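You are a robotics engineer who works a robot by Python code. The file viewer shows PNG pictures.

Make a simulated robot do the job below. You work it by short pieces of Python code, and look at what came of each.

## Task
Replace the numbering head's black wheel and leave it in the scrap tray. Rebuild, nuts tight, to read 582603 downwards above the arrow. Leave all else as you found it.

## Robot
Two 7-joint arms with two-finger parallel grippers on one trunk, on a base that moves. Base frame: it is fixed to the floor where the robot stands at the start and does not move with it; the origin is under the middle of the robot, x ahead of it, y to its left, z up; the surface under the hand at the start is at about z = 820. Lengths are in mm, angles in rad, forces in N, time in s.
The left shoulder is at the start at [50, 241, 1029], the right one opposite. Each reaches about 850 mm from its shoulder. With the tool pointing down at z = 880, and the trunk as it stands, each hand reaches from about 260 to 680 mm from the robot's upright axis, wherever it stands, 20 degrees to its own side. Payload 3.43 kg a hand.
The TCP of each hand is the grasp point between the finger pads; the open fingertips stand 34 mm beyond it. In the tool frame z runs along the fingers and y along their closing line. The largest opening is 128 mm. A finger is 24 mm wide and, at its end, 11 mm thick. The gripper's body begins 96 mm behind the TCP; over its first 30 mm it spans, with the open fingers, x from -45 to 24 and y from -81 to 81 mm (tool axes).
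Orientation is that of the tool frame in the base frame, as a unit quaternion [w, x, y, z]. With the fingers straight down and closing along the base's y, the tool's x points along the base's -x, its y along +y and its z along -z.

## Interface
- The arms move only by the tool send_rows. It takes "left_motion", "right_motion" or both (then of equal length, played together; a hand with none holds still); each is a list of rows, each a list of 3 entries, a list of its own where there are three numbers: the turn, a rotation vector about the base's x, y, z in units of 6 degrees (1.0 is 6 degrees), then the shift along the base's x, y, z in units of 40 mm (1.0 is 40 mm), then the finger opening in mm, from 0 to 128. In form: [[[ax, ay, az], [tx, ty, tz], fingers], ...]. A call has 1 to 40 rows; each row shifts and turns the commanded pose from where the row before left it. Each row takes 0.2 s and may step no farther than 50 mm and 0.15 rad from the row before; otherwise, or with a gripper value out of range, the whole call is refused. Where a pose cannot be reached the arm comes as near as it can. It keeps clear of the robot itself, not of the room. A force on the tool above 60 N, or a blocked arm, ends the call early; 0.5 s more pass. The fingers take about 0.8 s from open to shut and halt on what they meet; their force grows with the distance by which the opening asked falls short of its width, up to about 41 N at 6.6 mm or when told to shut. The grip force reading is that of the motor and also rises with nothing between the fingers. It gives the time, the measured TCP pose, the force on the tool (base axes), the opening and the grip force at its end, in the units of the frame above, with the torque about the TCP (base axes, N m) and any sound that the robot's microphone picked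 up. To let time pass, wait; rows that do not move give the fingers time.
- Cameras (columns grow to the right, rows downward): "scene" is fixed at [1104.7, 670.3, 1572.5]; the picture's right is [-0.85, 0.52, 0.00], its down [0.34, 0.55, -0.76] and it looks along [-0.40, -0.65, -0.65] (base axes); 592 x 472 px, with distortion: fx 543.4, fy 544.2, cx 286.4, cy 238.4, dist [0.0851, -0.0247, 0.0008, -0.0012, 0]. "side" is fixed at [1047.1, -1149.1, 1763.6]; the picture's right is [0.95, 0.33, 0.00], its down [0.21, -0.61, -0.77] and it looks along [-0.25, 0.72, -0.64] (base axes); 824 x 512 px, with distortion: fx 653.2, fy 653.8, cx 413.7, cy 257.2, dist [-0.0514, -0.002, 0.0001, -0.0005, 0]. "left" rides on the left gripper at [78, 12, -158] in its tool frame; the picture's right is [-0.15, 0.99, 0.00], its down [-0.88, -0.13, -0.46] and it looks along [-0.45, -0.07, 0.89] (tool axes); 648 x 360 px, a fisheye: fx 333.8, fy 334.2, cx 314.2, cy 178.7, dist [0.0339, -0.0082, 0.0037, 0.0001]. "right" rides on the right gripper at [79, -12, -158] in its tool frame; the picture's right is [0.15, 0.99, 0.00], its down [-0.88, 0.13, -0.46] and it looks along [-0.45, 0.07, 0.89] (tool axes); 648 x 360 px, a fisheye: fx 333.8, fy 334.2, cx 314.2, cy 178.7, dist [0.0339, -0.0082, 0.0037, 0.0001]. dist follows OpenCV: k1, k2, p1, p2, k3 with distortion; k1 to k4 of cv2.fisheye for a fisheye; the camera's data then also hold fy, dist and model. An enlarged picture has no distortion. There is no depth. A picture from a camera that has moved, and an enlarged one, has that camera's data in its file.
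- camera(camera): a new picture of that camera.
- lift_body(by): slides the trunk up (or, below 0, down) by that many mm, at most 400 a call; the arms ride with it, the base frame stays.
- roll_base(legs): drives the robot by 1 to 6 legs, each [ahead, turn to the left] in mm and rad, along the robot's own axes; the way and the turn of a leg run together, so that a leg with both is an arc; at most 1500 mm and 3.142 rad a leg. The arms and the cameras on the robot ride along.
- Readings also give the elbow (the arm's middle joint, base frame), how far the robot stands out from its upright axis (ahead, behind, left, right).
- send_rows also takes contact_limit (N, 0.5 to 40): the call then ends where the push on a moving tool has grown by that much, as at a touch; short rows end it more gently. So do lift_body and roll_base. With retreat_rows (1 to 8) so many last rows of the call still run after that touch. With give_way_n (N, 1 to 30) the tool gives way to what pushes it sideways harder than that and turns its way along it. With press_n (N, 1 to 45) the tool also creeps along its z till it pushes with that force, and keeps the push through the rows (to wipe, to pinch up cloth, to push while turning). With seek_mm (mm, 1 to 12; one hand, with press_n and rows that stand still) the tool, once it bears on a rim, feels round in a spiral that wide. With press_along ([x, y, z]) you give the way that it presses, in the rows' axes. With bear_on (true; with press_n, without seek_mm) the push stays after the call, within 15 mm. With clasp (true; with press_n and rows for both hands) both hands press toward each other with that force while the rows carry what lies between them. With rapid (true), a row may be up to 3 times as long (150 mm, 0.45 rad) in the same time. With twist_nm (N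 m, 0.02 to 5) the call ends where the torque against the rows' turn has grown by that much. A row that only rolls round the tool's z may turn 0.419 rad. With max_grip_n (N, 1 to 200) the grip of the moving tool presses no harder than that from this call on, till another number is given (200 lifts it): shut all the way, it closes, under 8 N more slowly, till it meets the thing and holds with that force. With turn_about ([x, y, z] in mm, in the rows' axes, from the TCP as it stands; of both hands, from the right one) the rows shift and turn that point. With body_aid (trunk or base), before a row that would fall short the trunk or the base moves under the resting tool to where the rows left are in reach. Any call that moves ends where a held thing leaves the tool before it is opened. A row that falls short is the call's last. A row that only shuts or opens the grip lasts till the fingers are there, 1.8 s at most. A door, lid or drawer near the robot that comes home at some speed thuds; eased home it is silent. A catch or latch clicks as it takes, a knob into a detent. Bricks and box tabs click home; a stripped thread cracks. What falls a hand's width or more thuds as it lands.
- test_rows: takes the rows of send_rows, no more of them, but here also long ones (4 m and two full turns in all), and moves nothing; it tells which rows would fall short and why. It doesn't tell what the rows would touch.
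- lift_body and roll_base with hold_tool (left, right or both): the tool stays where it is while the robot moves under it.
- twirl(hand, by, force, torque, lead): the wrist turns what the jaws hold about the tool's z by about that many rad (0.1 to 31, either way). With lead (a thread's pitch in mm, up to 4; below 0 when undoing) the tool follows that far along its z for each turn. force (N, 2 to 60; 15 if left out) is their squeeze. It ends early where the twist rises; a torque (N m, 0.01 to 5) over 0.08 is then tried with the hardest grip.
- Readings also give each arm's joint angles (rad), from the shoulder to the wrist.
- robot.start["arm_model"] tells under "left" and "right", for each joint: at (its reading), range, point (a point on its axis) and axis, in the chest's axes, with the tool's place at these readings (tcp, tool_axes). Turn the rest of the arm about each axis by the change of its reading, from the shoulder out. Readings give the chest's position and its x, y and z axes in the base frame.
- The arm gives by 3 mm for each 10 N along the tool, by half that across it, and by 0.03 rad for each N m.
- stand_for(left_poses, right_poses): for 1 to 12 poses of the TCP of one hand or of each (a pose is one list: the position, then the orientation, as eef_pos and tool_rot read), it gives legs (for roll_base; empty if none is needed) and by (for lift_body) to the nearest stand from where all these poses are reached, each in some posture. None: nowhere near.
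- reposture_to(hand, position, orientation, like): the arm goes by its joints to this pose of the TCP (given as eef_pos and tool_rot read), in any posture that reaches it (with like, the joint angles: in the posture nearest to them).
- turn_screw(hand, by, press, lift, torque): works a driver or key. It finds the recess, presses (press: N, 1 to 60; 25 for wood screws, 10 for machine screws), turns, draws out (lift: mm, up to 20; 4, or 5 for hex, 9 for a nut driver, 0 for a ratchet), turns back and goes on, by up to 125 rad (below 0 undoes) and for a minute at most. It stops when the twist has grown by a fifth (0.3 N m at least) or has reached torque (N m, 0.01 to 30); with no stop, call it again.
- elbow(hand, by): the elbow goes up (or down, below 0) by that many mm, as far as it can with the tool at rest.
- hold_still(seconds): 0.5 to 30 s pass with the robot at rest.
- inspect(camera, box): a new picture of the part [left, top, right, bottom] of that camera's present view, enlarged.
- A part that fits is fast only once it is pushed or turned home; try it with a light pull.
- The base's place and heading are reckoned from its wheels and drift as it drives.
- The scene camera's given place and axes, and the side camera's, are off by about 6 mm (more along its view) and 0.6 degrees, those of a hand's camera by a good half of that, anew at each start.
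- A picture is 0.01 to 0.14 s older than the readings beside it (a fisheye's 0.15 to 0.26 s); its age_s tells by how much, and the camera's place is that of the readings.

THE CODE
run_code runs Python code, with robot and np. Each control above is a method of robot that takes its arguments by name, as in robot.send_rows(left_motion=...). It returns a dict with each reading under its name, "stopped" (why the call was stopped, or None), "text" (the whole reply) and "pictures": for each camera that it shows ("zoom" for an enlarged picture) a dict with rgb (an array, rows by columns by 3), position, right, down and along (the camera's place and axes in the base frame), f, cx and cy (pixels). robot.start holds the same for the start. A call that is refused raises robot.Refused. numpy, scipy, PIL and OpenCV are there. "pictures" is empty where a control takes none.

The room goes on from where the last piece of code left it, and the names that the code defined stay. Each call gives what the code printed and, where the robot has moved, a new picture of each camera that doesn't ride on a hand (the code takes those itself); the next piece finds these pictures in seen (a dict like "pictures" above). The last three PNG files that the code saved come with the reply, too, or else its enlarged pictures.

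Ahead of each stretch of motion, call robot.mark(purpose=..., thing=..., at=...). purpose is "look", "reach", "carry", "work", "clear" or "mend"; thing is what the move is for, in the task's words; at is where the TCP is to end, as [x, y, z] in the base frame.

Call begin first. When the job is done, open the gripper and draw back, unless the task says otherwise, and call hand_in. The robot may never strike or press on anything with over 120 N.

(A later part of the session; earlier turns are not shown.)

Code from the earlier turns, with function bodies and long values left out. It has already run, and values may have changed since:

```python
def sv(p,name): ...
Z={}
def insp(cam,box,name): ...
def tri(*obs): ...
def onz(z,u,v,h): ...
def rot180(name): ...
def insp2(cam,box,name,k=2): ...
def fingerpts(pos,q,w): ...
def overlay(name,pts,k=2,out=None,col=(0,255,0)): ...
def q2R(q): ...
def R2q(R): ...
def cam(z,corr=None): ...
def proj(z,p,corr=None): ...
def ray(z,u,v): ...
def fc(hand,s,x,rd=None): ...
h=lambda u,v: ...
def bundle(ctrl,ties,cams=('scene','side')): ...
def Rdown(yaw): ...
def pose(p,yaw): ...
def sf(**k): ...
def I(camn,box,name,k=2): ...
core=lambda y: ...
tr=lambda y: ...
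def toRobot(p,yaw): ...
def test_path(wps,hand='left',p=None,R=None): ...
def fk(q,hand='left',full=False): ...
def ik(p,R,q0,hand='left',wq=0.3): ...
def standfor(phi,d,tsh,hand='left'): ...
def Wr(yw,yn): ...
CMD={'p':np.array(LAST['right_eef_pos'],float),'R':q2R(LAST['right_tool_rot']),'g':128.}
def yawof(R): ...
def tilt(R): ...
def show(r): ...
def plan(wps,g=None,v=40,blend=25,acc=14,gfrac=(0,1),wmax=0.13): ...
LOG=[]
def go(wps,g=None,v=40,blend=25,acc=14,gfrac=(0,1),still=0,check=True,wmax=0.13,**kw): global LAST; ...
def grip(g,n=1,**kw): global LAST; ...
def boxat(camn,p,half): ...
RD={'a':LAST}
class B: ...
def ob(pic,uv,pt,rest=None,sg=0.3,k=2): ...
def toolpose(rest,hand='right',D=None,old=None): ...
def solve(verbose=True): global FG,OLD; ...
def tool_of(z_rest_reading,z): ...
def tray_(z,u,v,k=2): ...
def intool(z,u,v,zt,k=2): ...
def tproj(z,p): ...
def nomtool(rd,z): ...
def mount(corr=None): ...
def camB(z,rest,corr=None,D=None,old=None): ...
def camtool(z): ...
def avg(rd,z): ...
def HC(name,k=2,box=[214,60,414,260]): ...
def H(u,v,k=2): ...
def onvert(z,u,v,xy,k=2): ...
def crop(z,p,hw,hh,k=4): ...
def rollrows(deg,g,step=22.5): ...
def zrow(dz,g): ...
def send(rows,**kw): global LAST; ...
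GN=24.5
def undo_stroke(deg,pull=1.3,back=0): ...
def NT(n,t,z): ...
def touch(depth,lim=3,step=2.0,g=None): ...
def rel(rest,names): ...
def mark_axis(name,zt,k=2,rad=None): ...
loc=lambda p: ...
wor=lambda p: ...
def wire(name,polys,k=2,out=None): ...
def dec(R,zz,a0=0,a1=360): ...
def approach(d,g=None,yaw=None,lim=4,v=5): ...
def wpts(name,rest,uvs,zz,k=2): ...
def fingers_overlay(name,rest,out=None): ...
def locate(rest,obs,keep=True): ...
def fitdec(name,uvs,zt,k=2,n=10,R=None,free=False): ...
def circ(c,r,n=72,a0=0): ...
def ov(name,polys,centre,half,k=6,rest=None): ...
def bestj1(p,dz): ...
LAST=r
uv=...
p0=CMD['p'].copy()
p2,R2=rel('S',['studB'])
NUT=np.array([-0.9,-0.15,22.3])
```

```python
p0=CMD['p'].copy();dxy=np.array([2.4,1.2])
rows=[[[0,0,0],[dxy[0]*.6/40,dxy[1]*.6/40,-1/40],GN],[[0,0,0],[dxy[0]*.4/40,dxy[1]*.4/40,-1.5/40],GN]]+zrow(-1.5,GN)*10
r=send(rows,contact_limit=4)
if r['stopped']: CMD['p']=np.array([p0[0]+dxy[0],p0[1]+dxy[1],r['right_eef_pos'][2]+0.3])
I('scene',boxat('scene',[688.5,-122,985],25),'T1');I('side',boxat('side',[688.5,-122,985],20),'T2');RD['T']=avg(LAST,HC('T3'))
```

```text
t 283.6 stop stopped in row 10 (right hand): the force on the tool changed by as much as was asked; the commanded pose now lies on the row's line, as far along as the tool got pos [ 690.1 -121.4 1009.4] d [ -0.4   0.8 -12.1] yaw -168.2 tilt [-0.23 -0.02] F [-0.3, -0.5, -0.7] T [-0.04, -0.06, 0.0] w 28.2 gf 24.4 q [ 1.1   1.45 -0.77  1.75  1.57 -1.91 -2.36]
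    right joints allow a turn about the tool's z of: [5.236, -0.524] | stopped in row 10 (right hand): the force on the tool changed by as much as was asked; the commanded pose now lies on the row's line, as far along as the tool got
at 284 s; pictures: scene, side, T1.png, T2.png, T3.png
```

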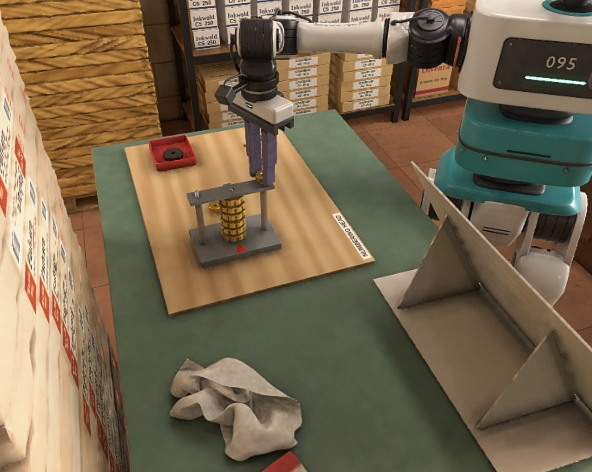

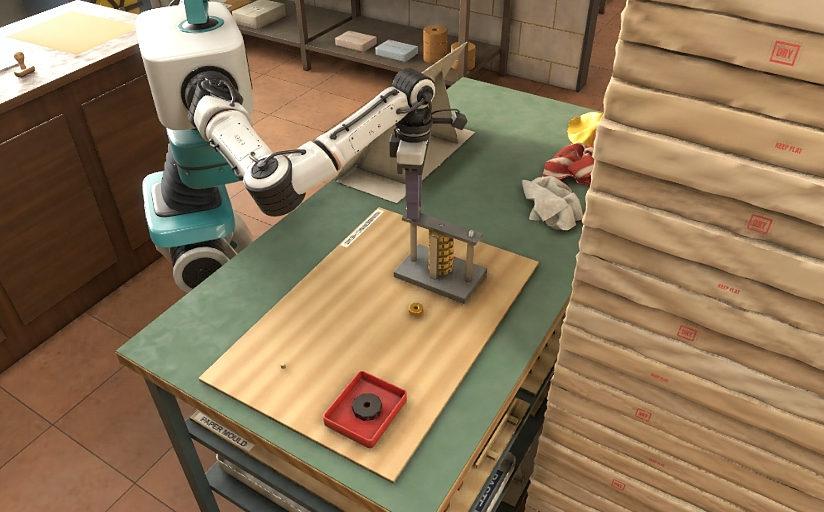

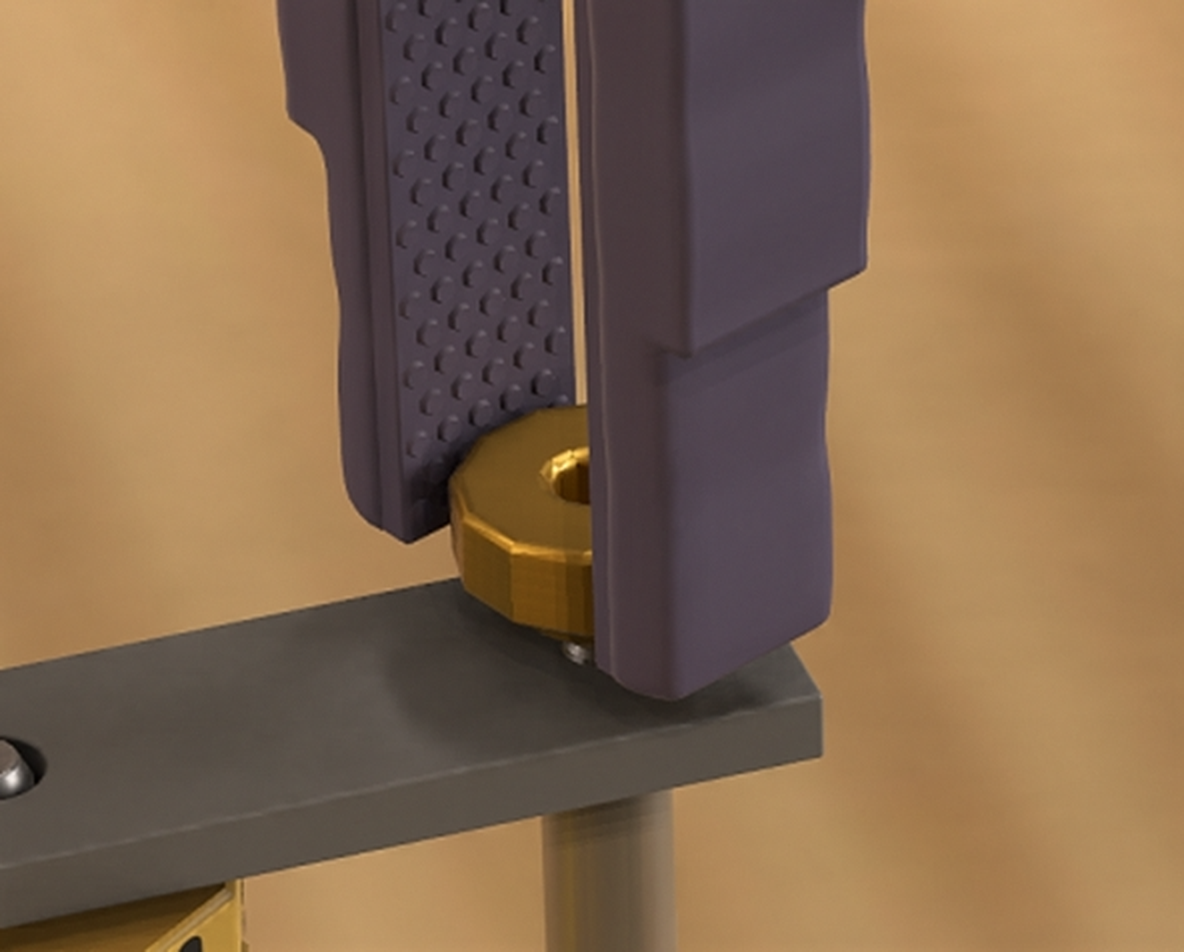

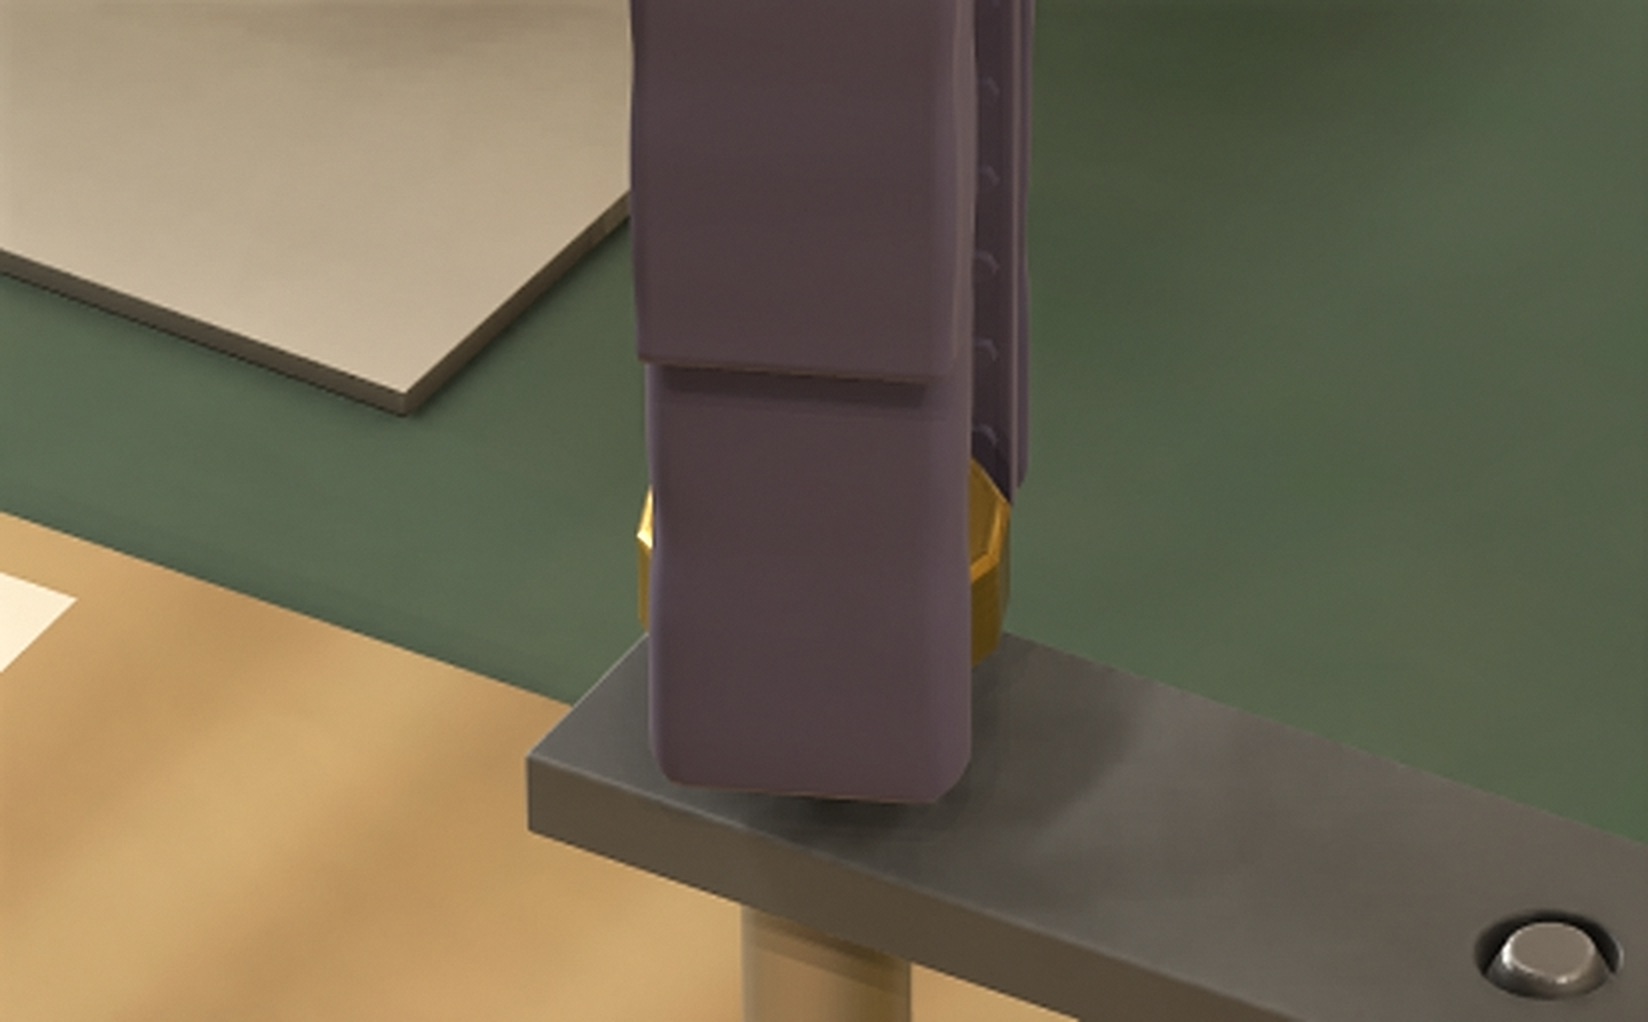

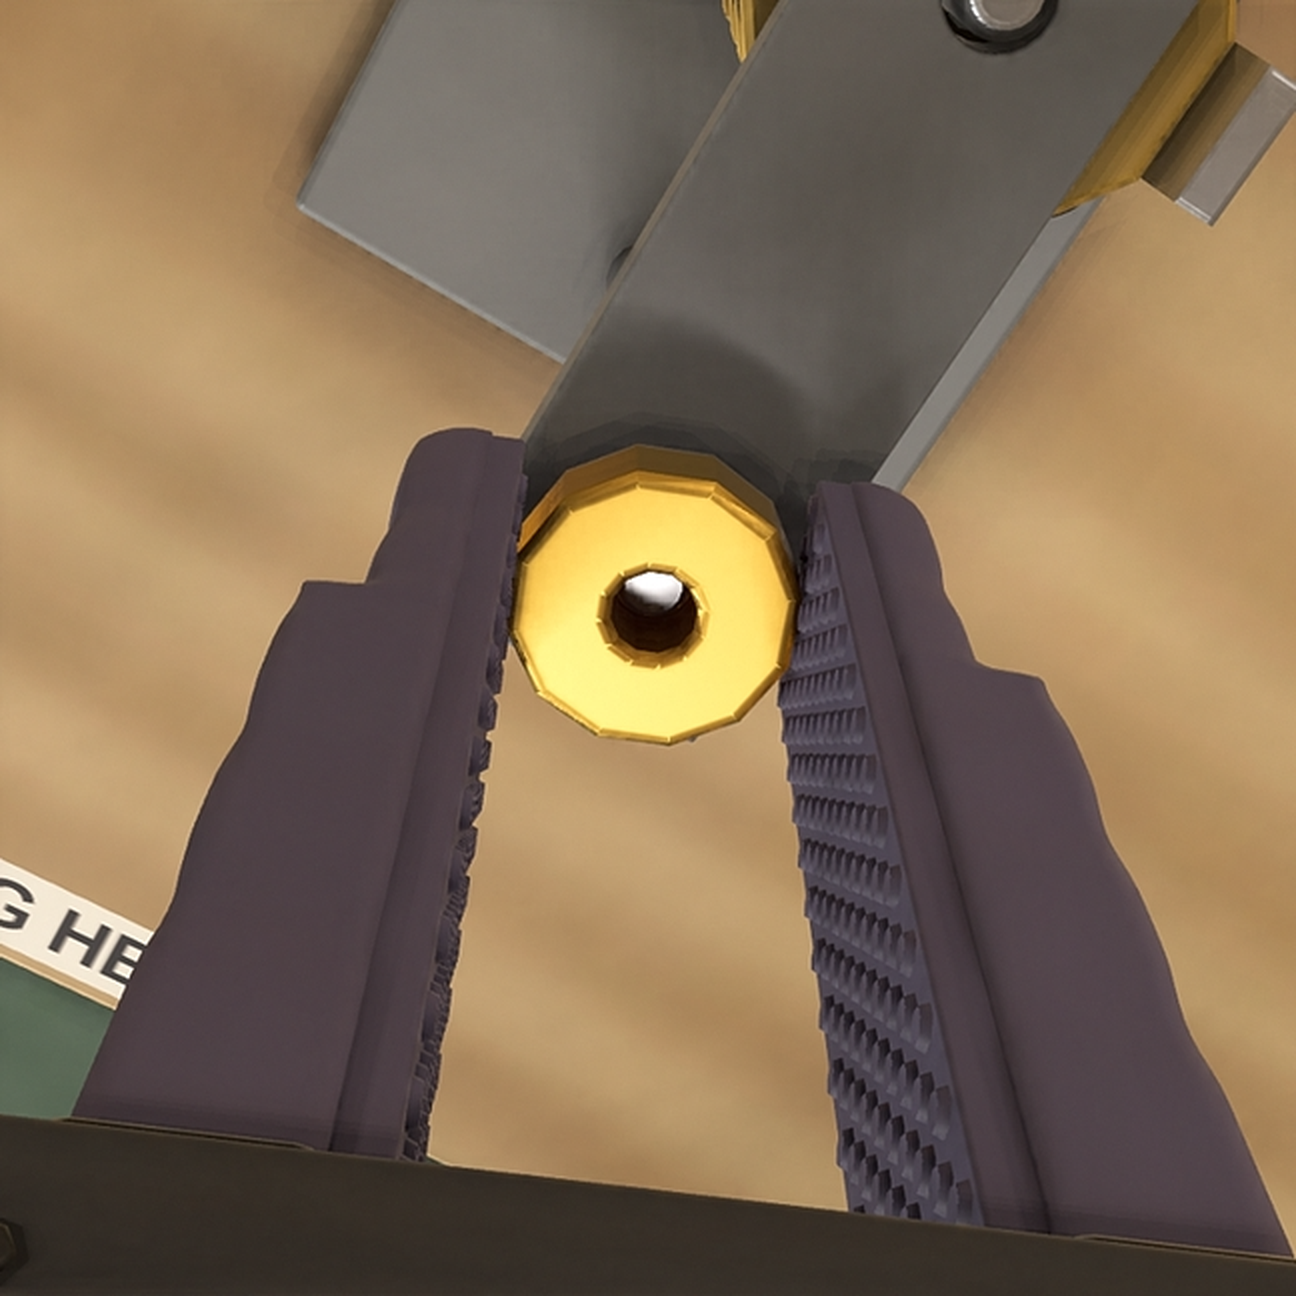

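```python
robot.mark(purpose='work',thing='near nut: screw it on',at=[688.5,-121.8,1002])
off=[-0.95,-0.1,0.0]
p0=CMD['p'].copy()
rows=zrow(0,GN)*2+rollrows(-290,GN,step=18)+zrow(0,GN)*3
try:
    r=send(rows,press_n=4,twist_nm=0.25,turn_about=off)
except robot.Refused as e:
    print('refused',e)
    r=None
if r: print(r['text'])
I('scene',boxat('scene',[688.5,-122,985],25),'U1');I('side',boxat('side',[688.5,-122,985],20),'U2');RD['U']=avg(LAST,HC('U3'))
```

```text
t 288.4 stop None pos [ 688.5 -119.2 1007.8] d [-4.4  1.8 -1.9] yaw -98.0 tilt [-0.26 -0.23] F [2.6, 1.0, 2.9] T [0.03, 0.01, 0.01] w 28.2 gf 24.9 q [ 0.99  1.44 -0.65  1.76  1.56 -1.92  2.71]
    right_mean force: [1.99, 0.02, 3.75] | right joints allow a turn about the tool's z of: [0.175, -5.585]
t: 288.4
left_eef_pos: [364.8, 338.5, 1288.7]
left_tool_rot: [0.0, -0.35, 0.937, 0.0]
left_force: [-0.6, -0.2, 0.7]
left_mean force: [0.1, 0.1, 0.0]
left_torque: [0.0, 0.0, 0.0]
left_grip_width: 128.1
left_finger_force: 0.1
left_joint angles: [2.417, 0.159, -1.747, 0.963, 2.306, -2.005, 0.899]
left_elbow: [100.5, 374.5, 1386.6]
right_eef_pos: [688.5, -119.2, 1007.8]
right_tool_rot: [0.003, 0.755, 0.656, 0.0]
right_force: [2.6, 1.0, 2.9]
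right_mean force: [1.99, 0.02, 3.75]
right_torque: [0.03, 0.01, 0.01]
right_grip_width: 28.2
right_finger_force: 24.9
right_joint angles: [0.991, 1.442, -0.654, 1.765, 1.557, -1.92, 2.714]
right_elbow: [517.0, -344.6, 1142.9]
right joints allow a turn about the tool's z of: [0.175, -5.585]
trunk travel left (down, up): [-328.0, 73.0]
robot x, y, heading: [84.9, -2.9, 0.713]
stands out: [483.0, 280.0, 339.0, 605.0]
chest position: [83.9, 0.1, 1156.2]
chest axes: [[0.7554, 0.6553, 0.0], [-0.6553, 0.7554, -0.0001], [-0.0001, 0.0001, 1.0]]
at 288 s; pictures: scene, side, U1.png, U2.png, U3.png
```

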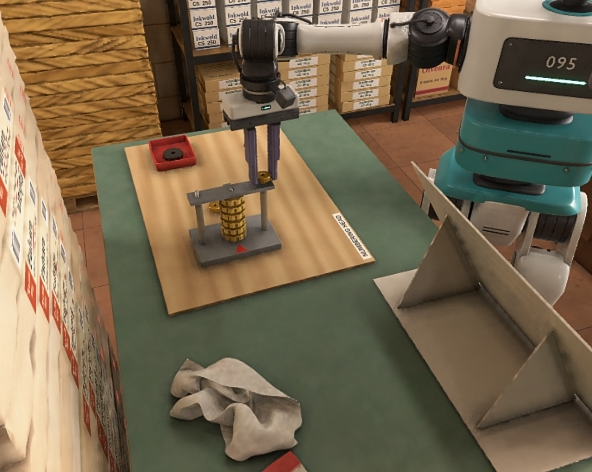

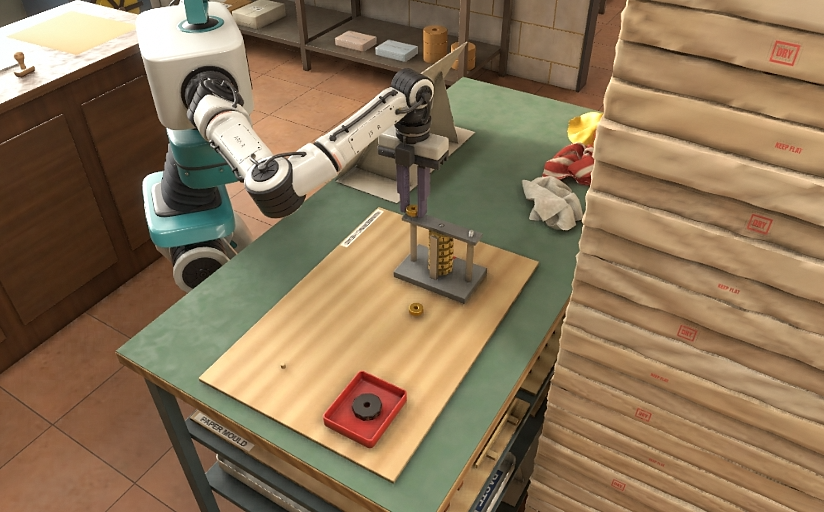

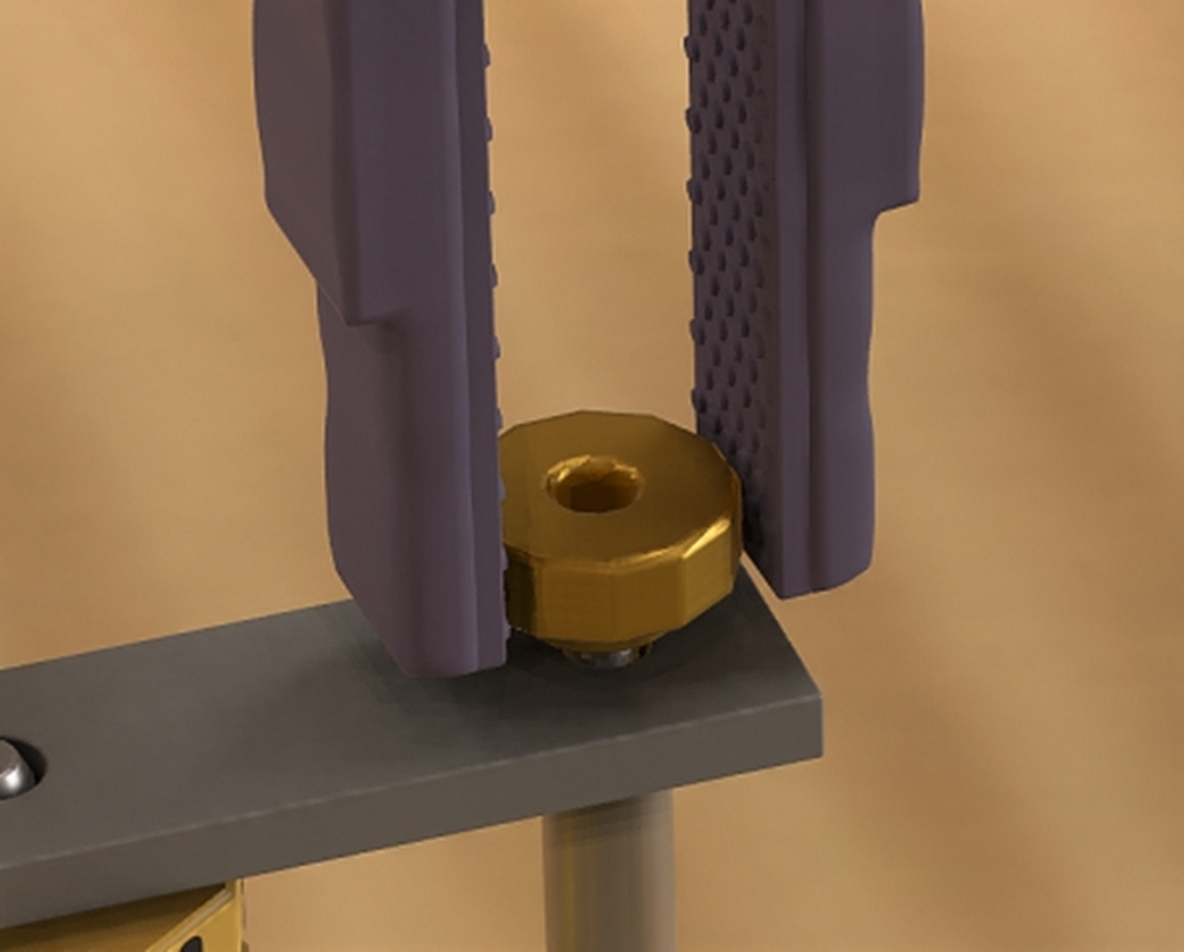

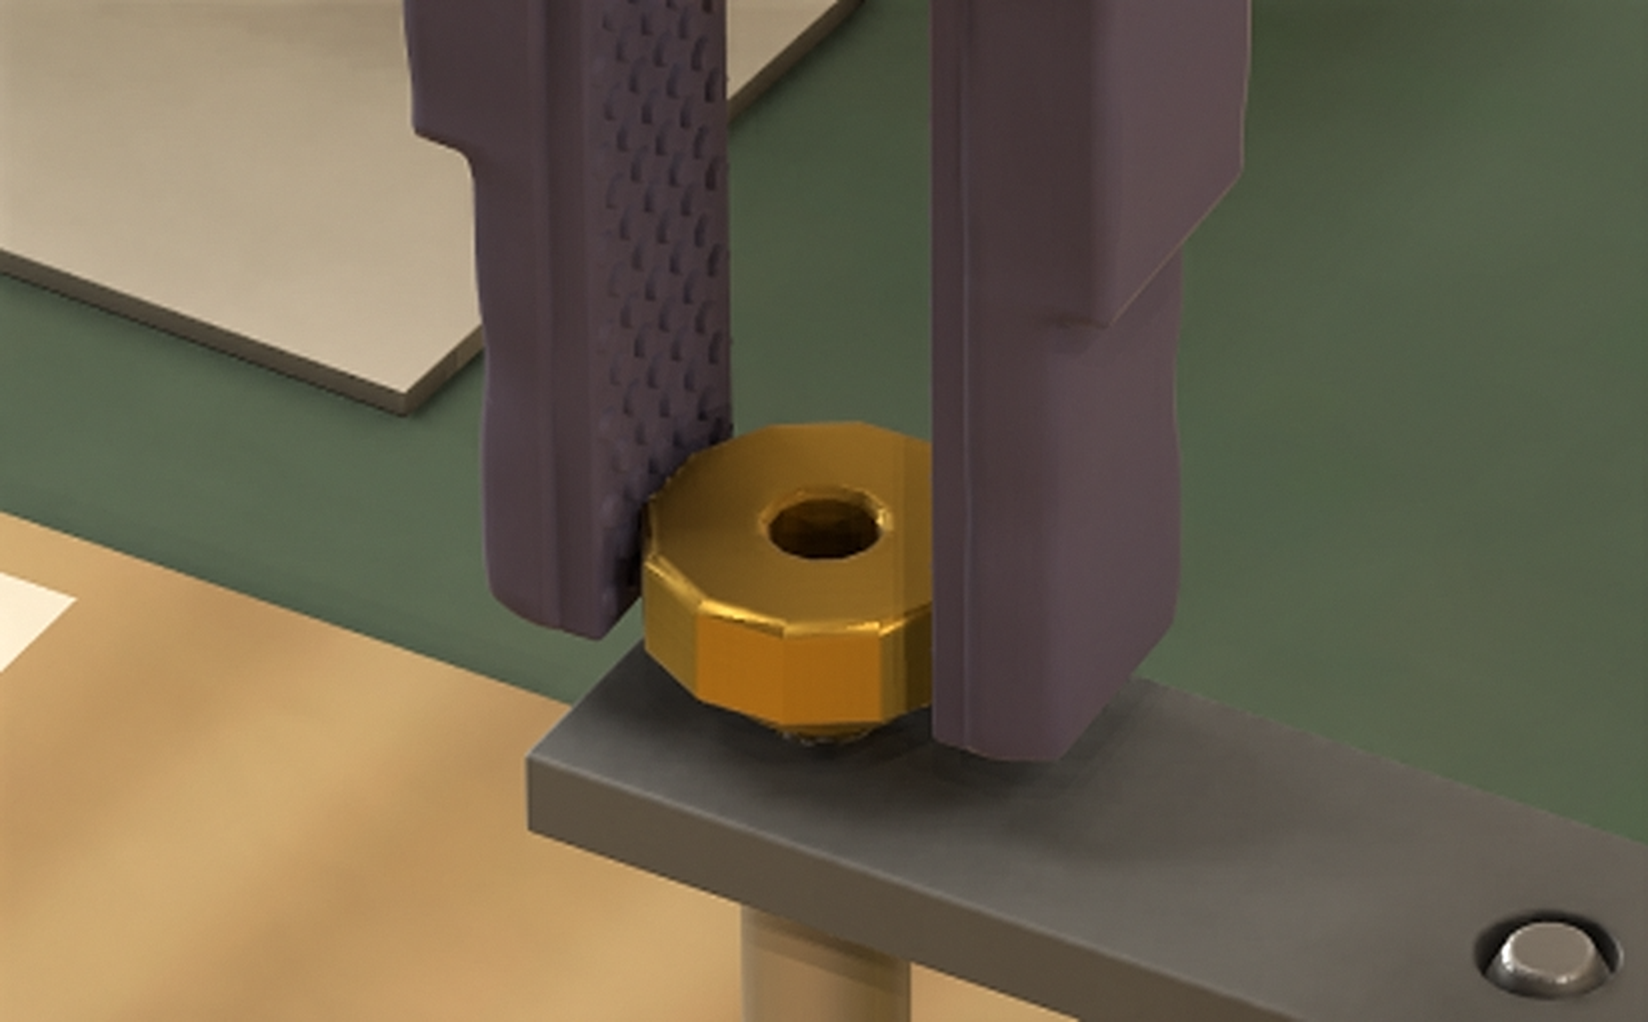

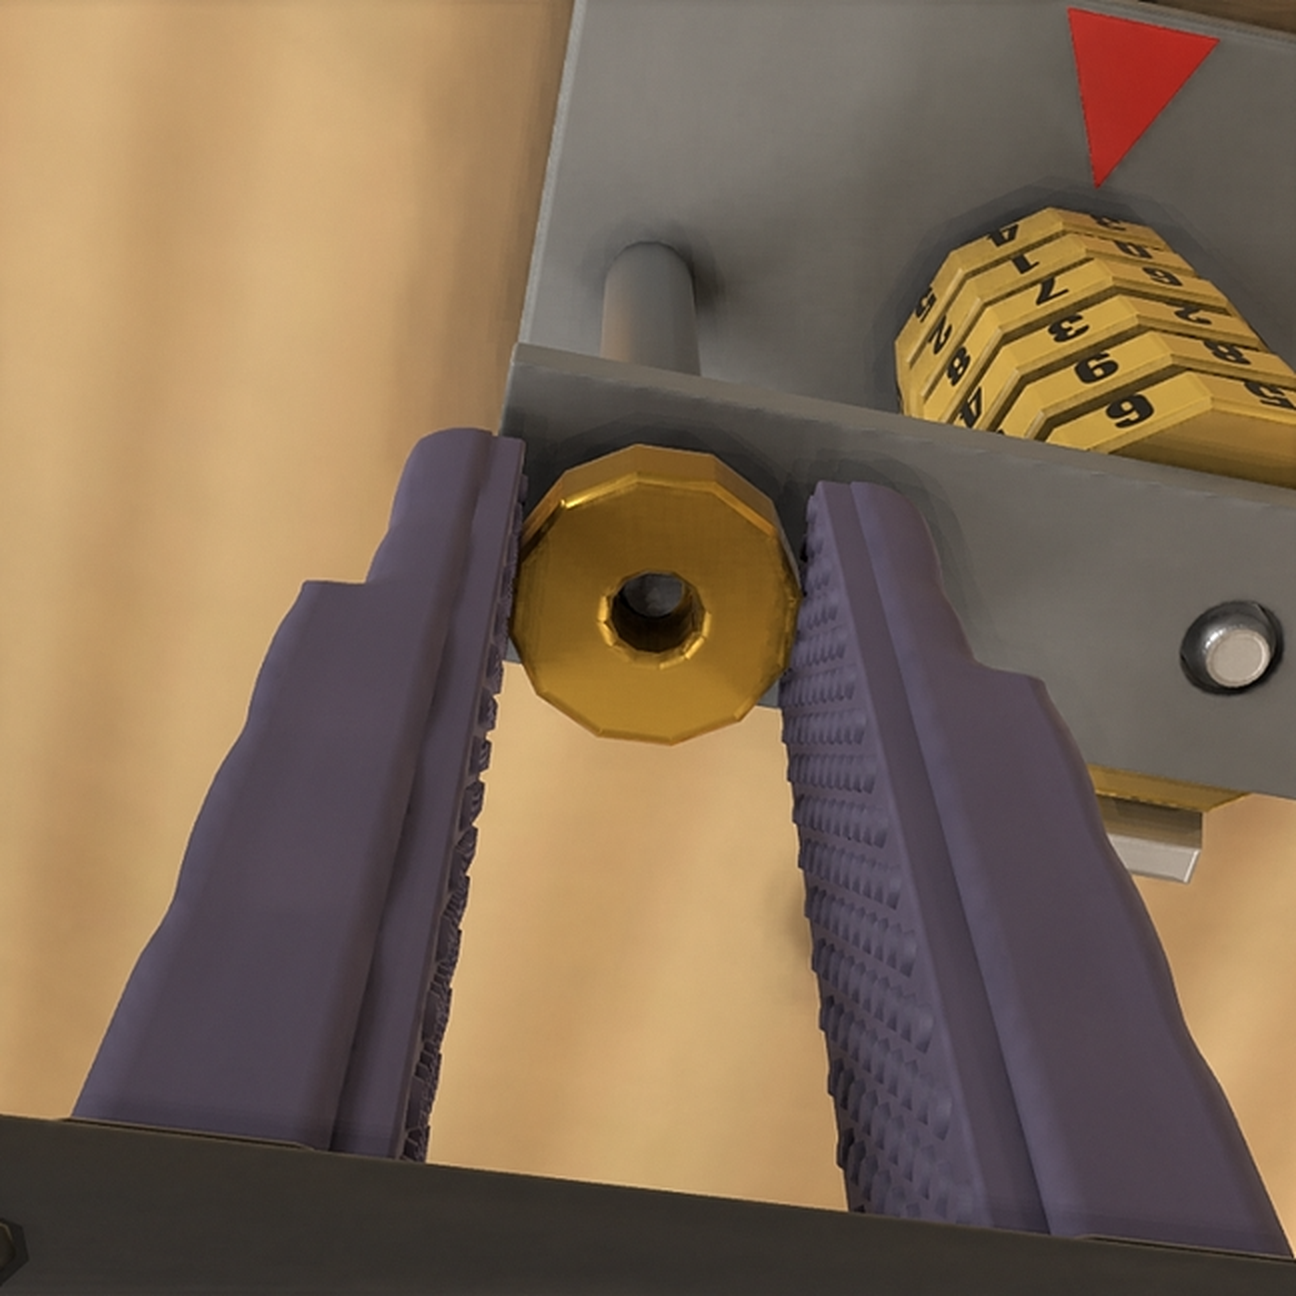

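```python
print(tri((Z['U1'],*H(594,484,2)),(Z['U2'],*H(824,523,2))))
CMD['p']=np.array([692.9-0.95+0.28,-121.0-0.1+0.91,1007.5])
def back(deg=300,dxy=(0,0),dz=0.6):
    rows=zrow(0,37)+[[[0,0,0],[dxy[0]/40,dxy[1]/40,dz/40],37.]]+rollrows(deg,37)+zrow(0,GN)*2
    return send(rows)
def drive(deg=300,step=21,tw=0.25,pn=3,tail=2):
    r=send(rollrows(-deg,GN,step=step)+zrow(0,GN)*tail,press_n=pn,twist_nm=tw)
    CMD['p'][2]=r['right_eef_pos'][2];return r
def look(p,n):
    I('scene',boxat('scene',p,25),n+'1');I('side',boxat('side',p,20),n+'2')
r=back(300,(0.0,-0.87))
r=drive(300)
look([688.5,-122,985],'V');RD['V']=avg(LAST,HC('V3'))
```

```text
(array([ 688.42, -121.65,  983.65]), [0.05, 0.05])
t 294.0 stop None pos [ 688.3 -121.9 1006.2] d [-3.93 -0.84 -1.9 ] yaw -157.9 tilt [-0.61  0.11] F [0.0, -0.2, 0.4] T [0.0, -0.04, 0.0] w 28.3 gf 24.4 q [ 0.94  1.44 -0.6   1.76  1.55 -1.93 -2.53]
    right_mean force: [0.34, -0.71, -0.29] | right joints allow a turn about the tool's z of: [5.411, -0.349]
t 297.8 stop None pos [ 689.6 -122.2 1005.6] d [-2.63 -1.14 -2.5 ] yaw -98.3 tilt [-0.35 -0.3 ] F [0.1, -0.6, 3.0] T [-0.03, 0.0, 0.03] w 28.5 gf 23.8 q [ 0.85  1.43 -0.51  1.77  1.54 -1.93  2.71]
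    right_mean force: [0.73, -0.46, 3.01] | right joints allow a turn about the tool's z of: [0.175, -5.585]
at 298 s; pictures: scene, side, V1.png, V2.png, V3.png
```

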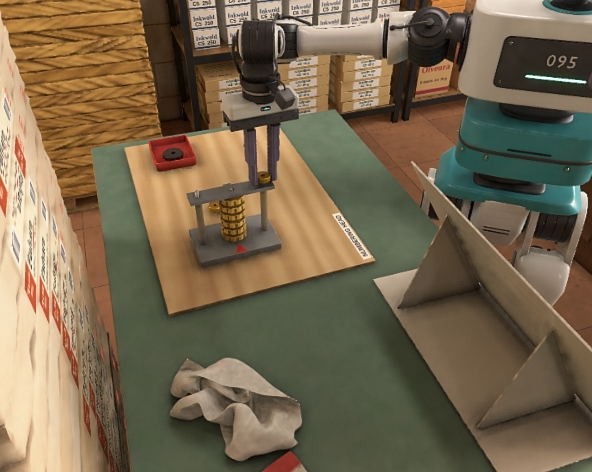

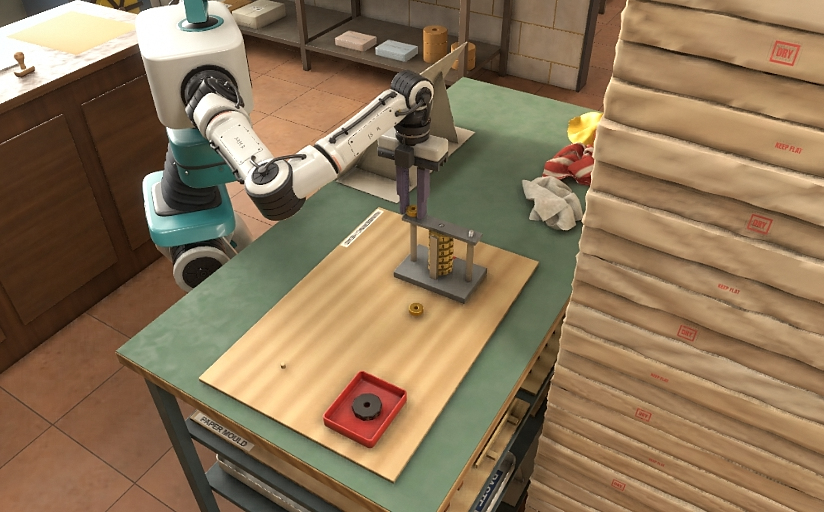

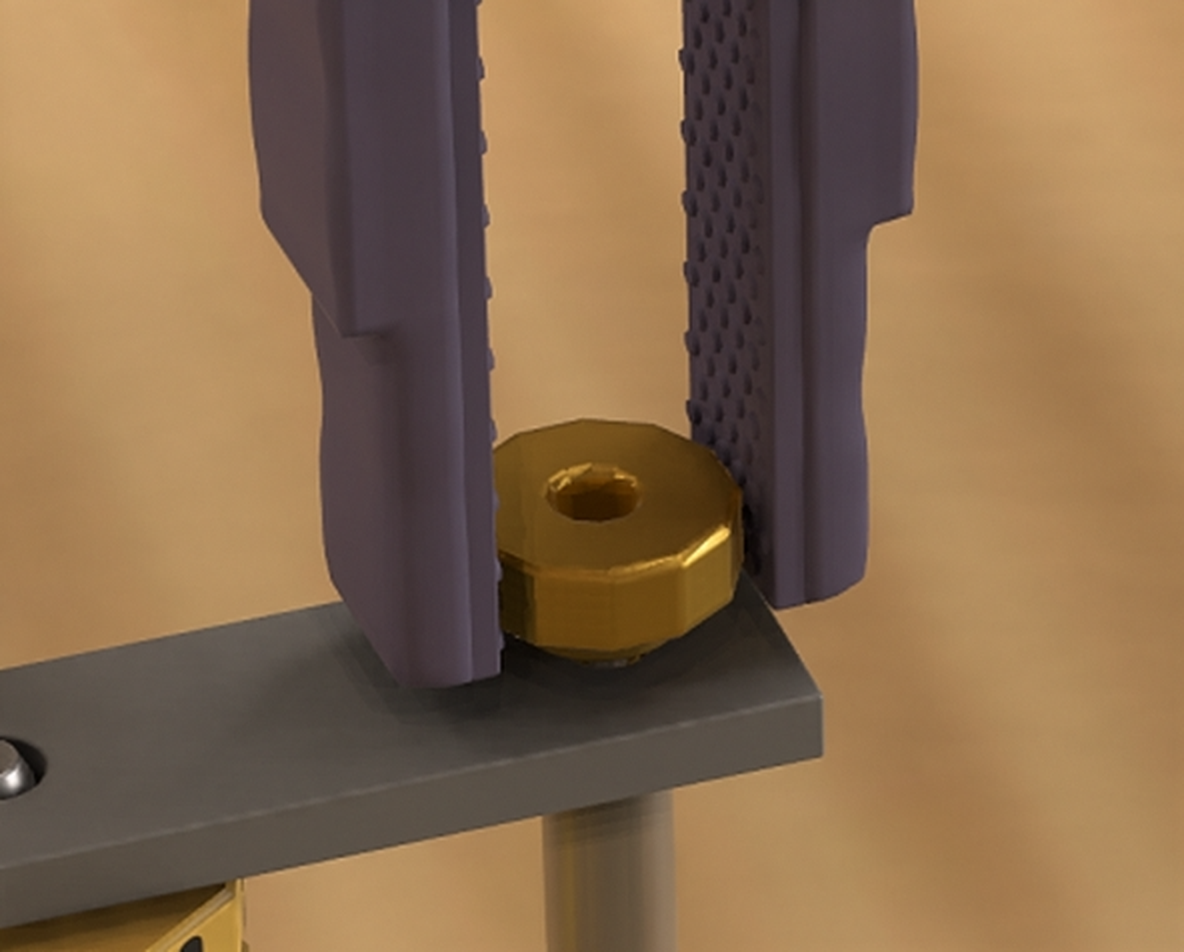

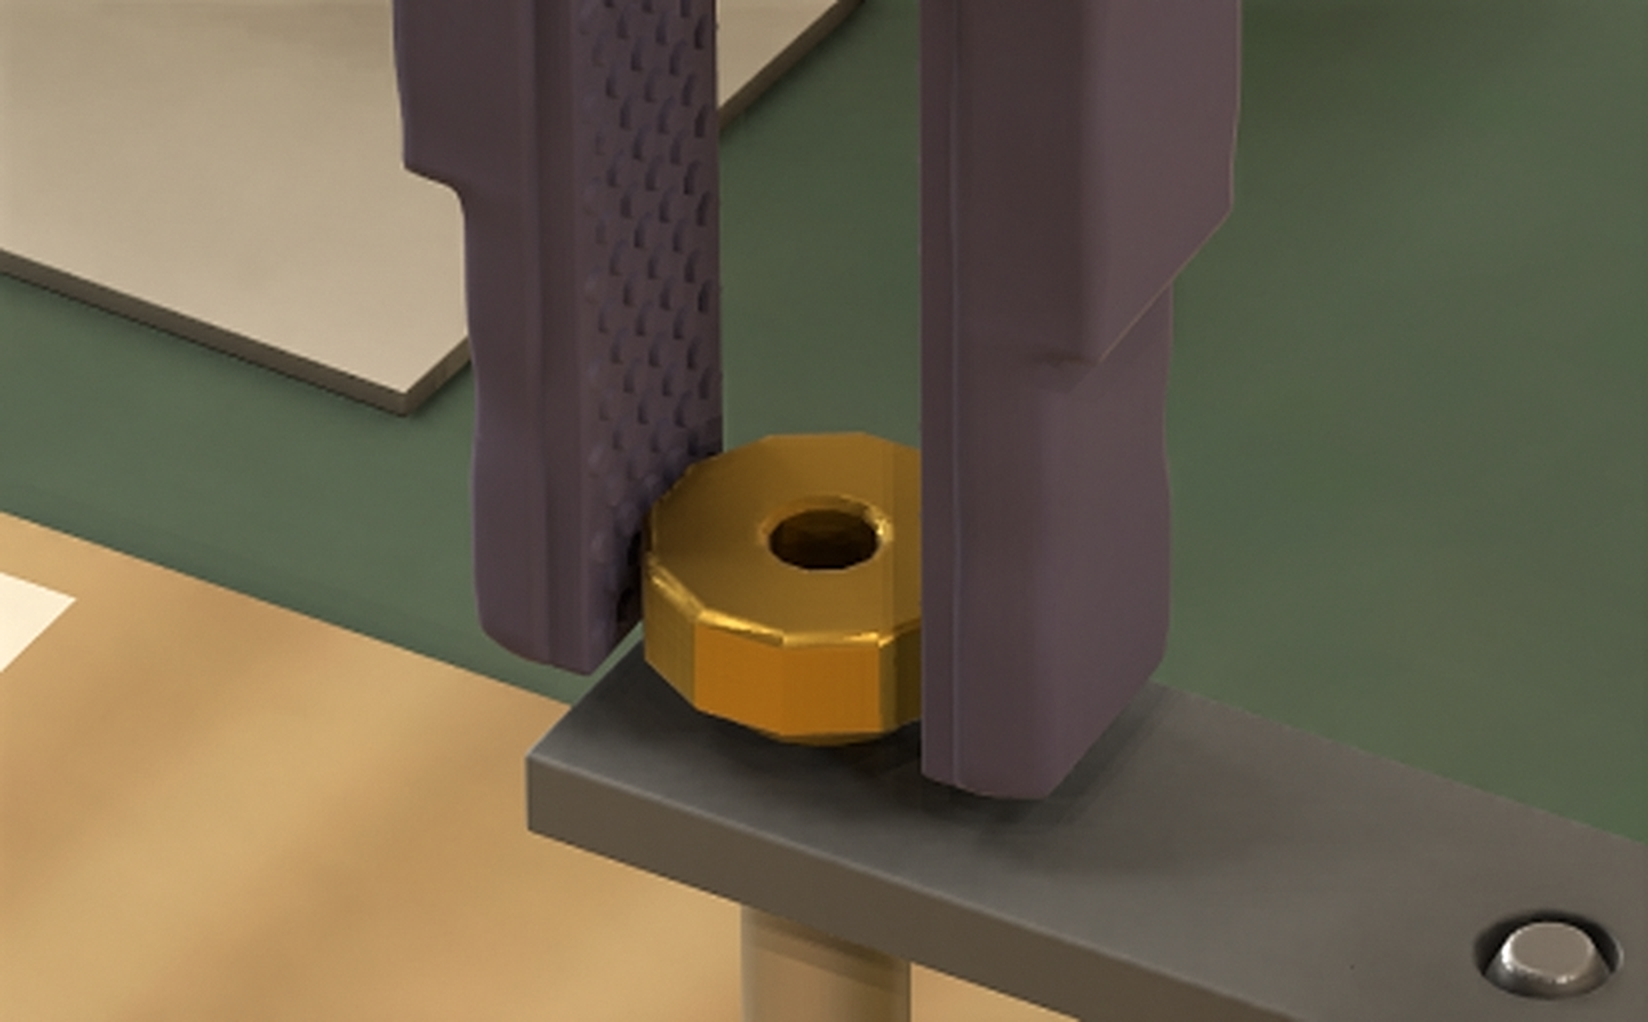

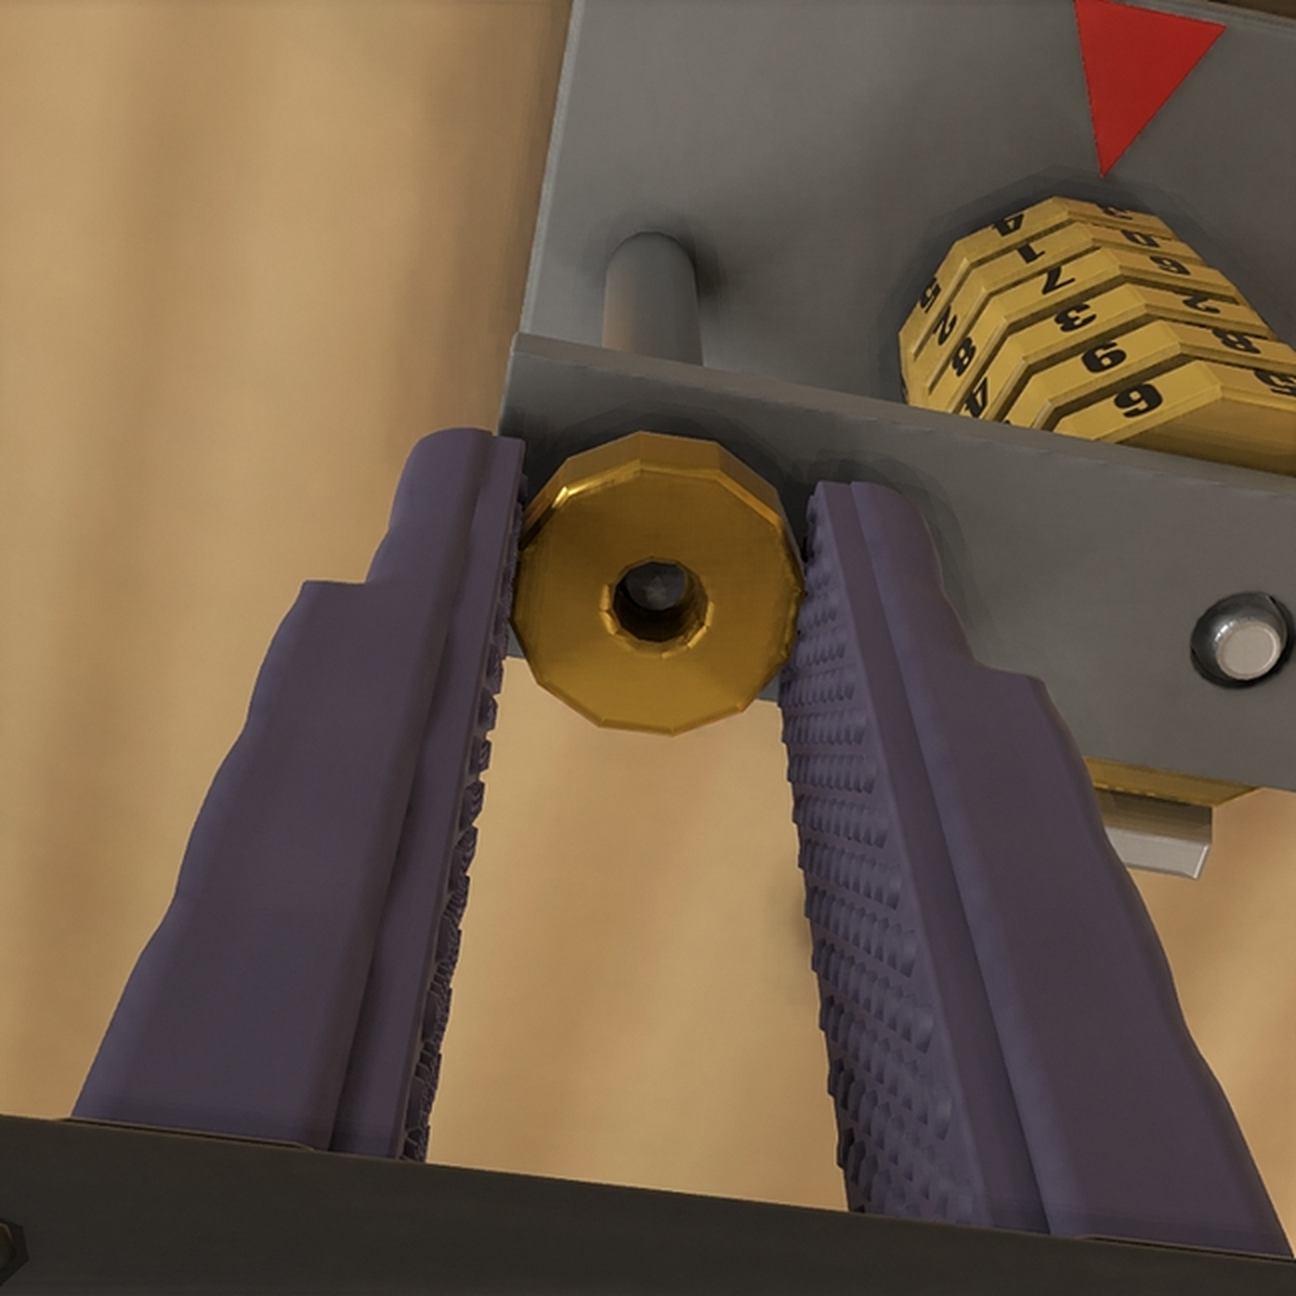

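```python
print(tri((Z['V1'],*H(594,492,2)),(Z['V2'],*H(824,533.5,2))))
for i in range(2):
    r=back(300,(0,0),dz=1.0)
    r=drive(300)
    if r['stopped']: break
look([688.5,-122,985],'V');RD['V']=avg(LAST,HC('V3'))
```

```text
(array([ 688.43, -121.69,  982.66]), [0.05, 0.05])
t 303.0 stop None pos [ 689.2 -121.3 1005.8] d [-3.03 -0.24 -0.8 ] yaw -157.9 tilt [-0.36  0.05] F [0.5, -1.9, 0.3] T [-0.01, -0.03, 0.01] w 28.5 gf 24.3 q [ 0.83  1.42 -0.49  1.76  1.53 -1.93 -2.53]
    right_mean force: [0.05, -1.7, 0.29] | right joints allow a turn about the tool's z of: [5.411, -0.349]
t 306.8 stop None pos [ 690.3 -120.8 1004.2] d [-1.93  0.26 -2.4 ] yaw -98.2 tilt [-0.16  0.01] F [0.1, 0.2, 2.5] T [0.0, -0.01, 0.04] w 28.5 gf 23.9 q [ 0.75  1.4  -0.39  1.77  1.51 -1.96  2.71]
    right_mean force: [0.53, -0.09, 2.7] | right joints allow a turn about the tool's z of: [0.175, -5.585]
t 312.0 stop None pos [ 689.3 -120.3 1003.3] d [-2.93  0.76 -1.9 ] yaw -157.7 tilt [-0.65 -0.25] F [2.0, -1.3, 0.9] T [0.08, -0.01, 0.0] w 28.4 gf 24.4 q [ 0.77  1.4  -0.41  1.76  1.5  -1.96 -2.53]
    right_mean force: [1.21, -1.75, 0.02] | right joints allow a turn about the tool's z of: [5.411, -0.349]
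t 315.8 stop None pos [ 689.5 -120.5 1002.9] d [-2.73  0.56 -2.3 ] yaw -97.9 tilt [-0.16  0.01] F [-1.4, 1.1, 2.2] T [-0.02, 0.01, 0.03] w 28.5 gf 24.0 q [ 0.68  1.37 -0.3   1.77  1.48 -1.98  2.7 ]
    right_mean force: [-1.35, 1.05, 2.53] | right joints allow a turn about the tool's z of: [0.175, -5.585]
at 316 s; pictures: scene, side, V1.png, V2.png, V3.png
```

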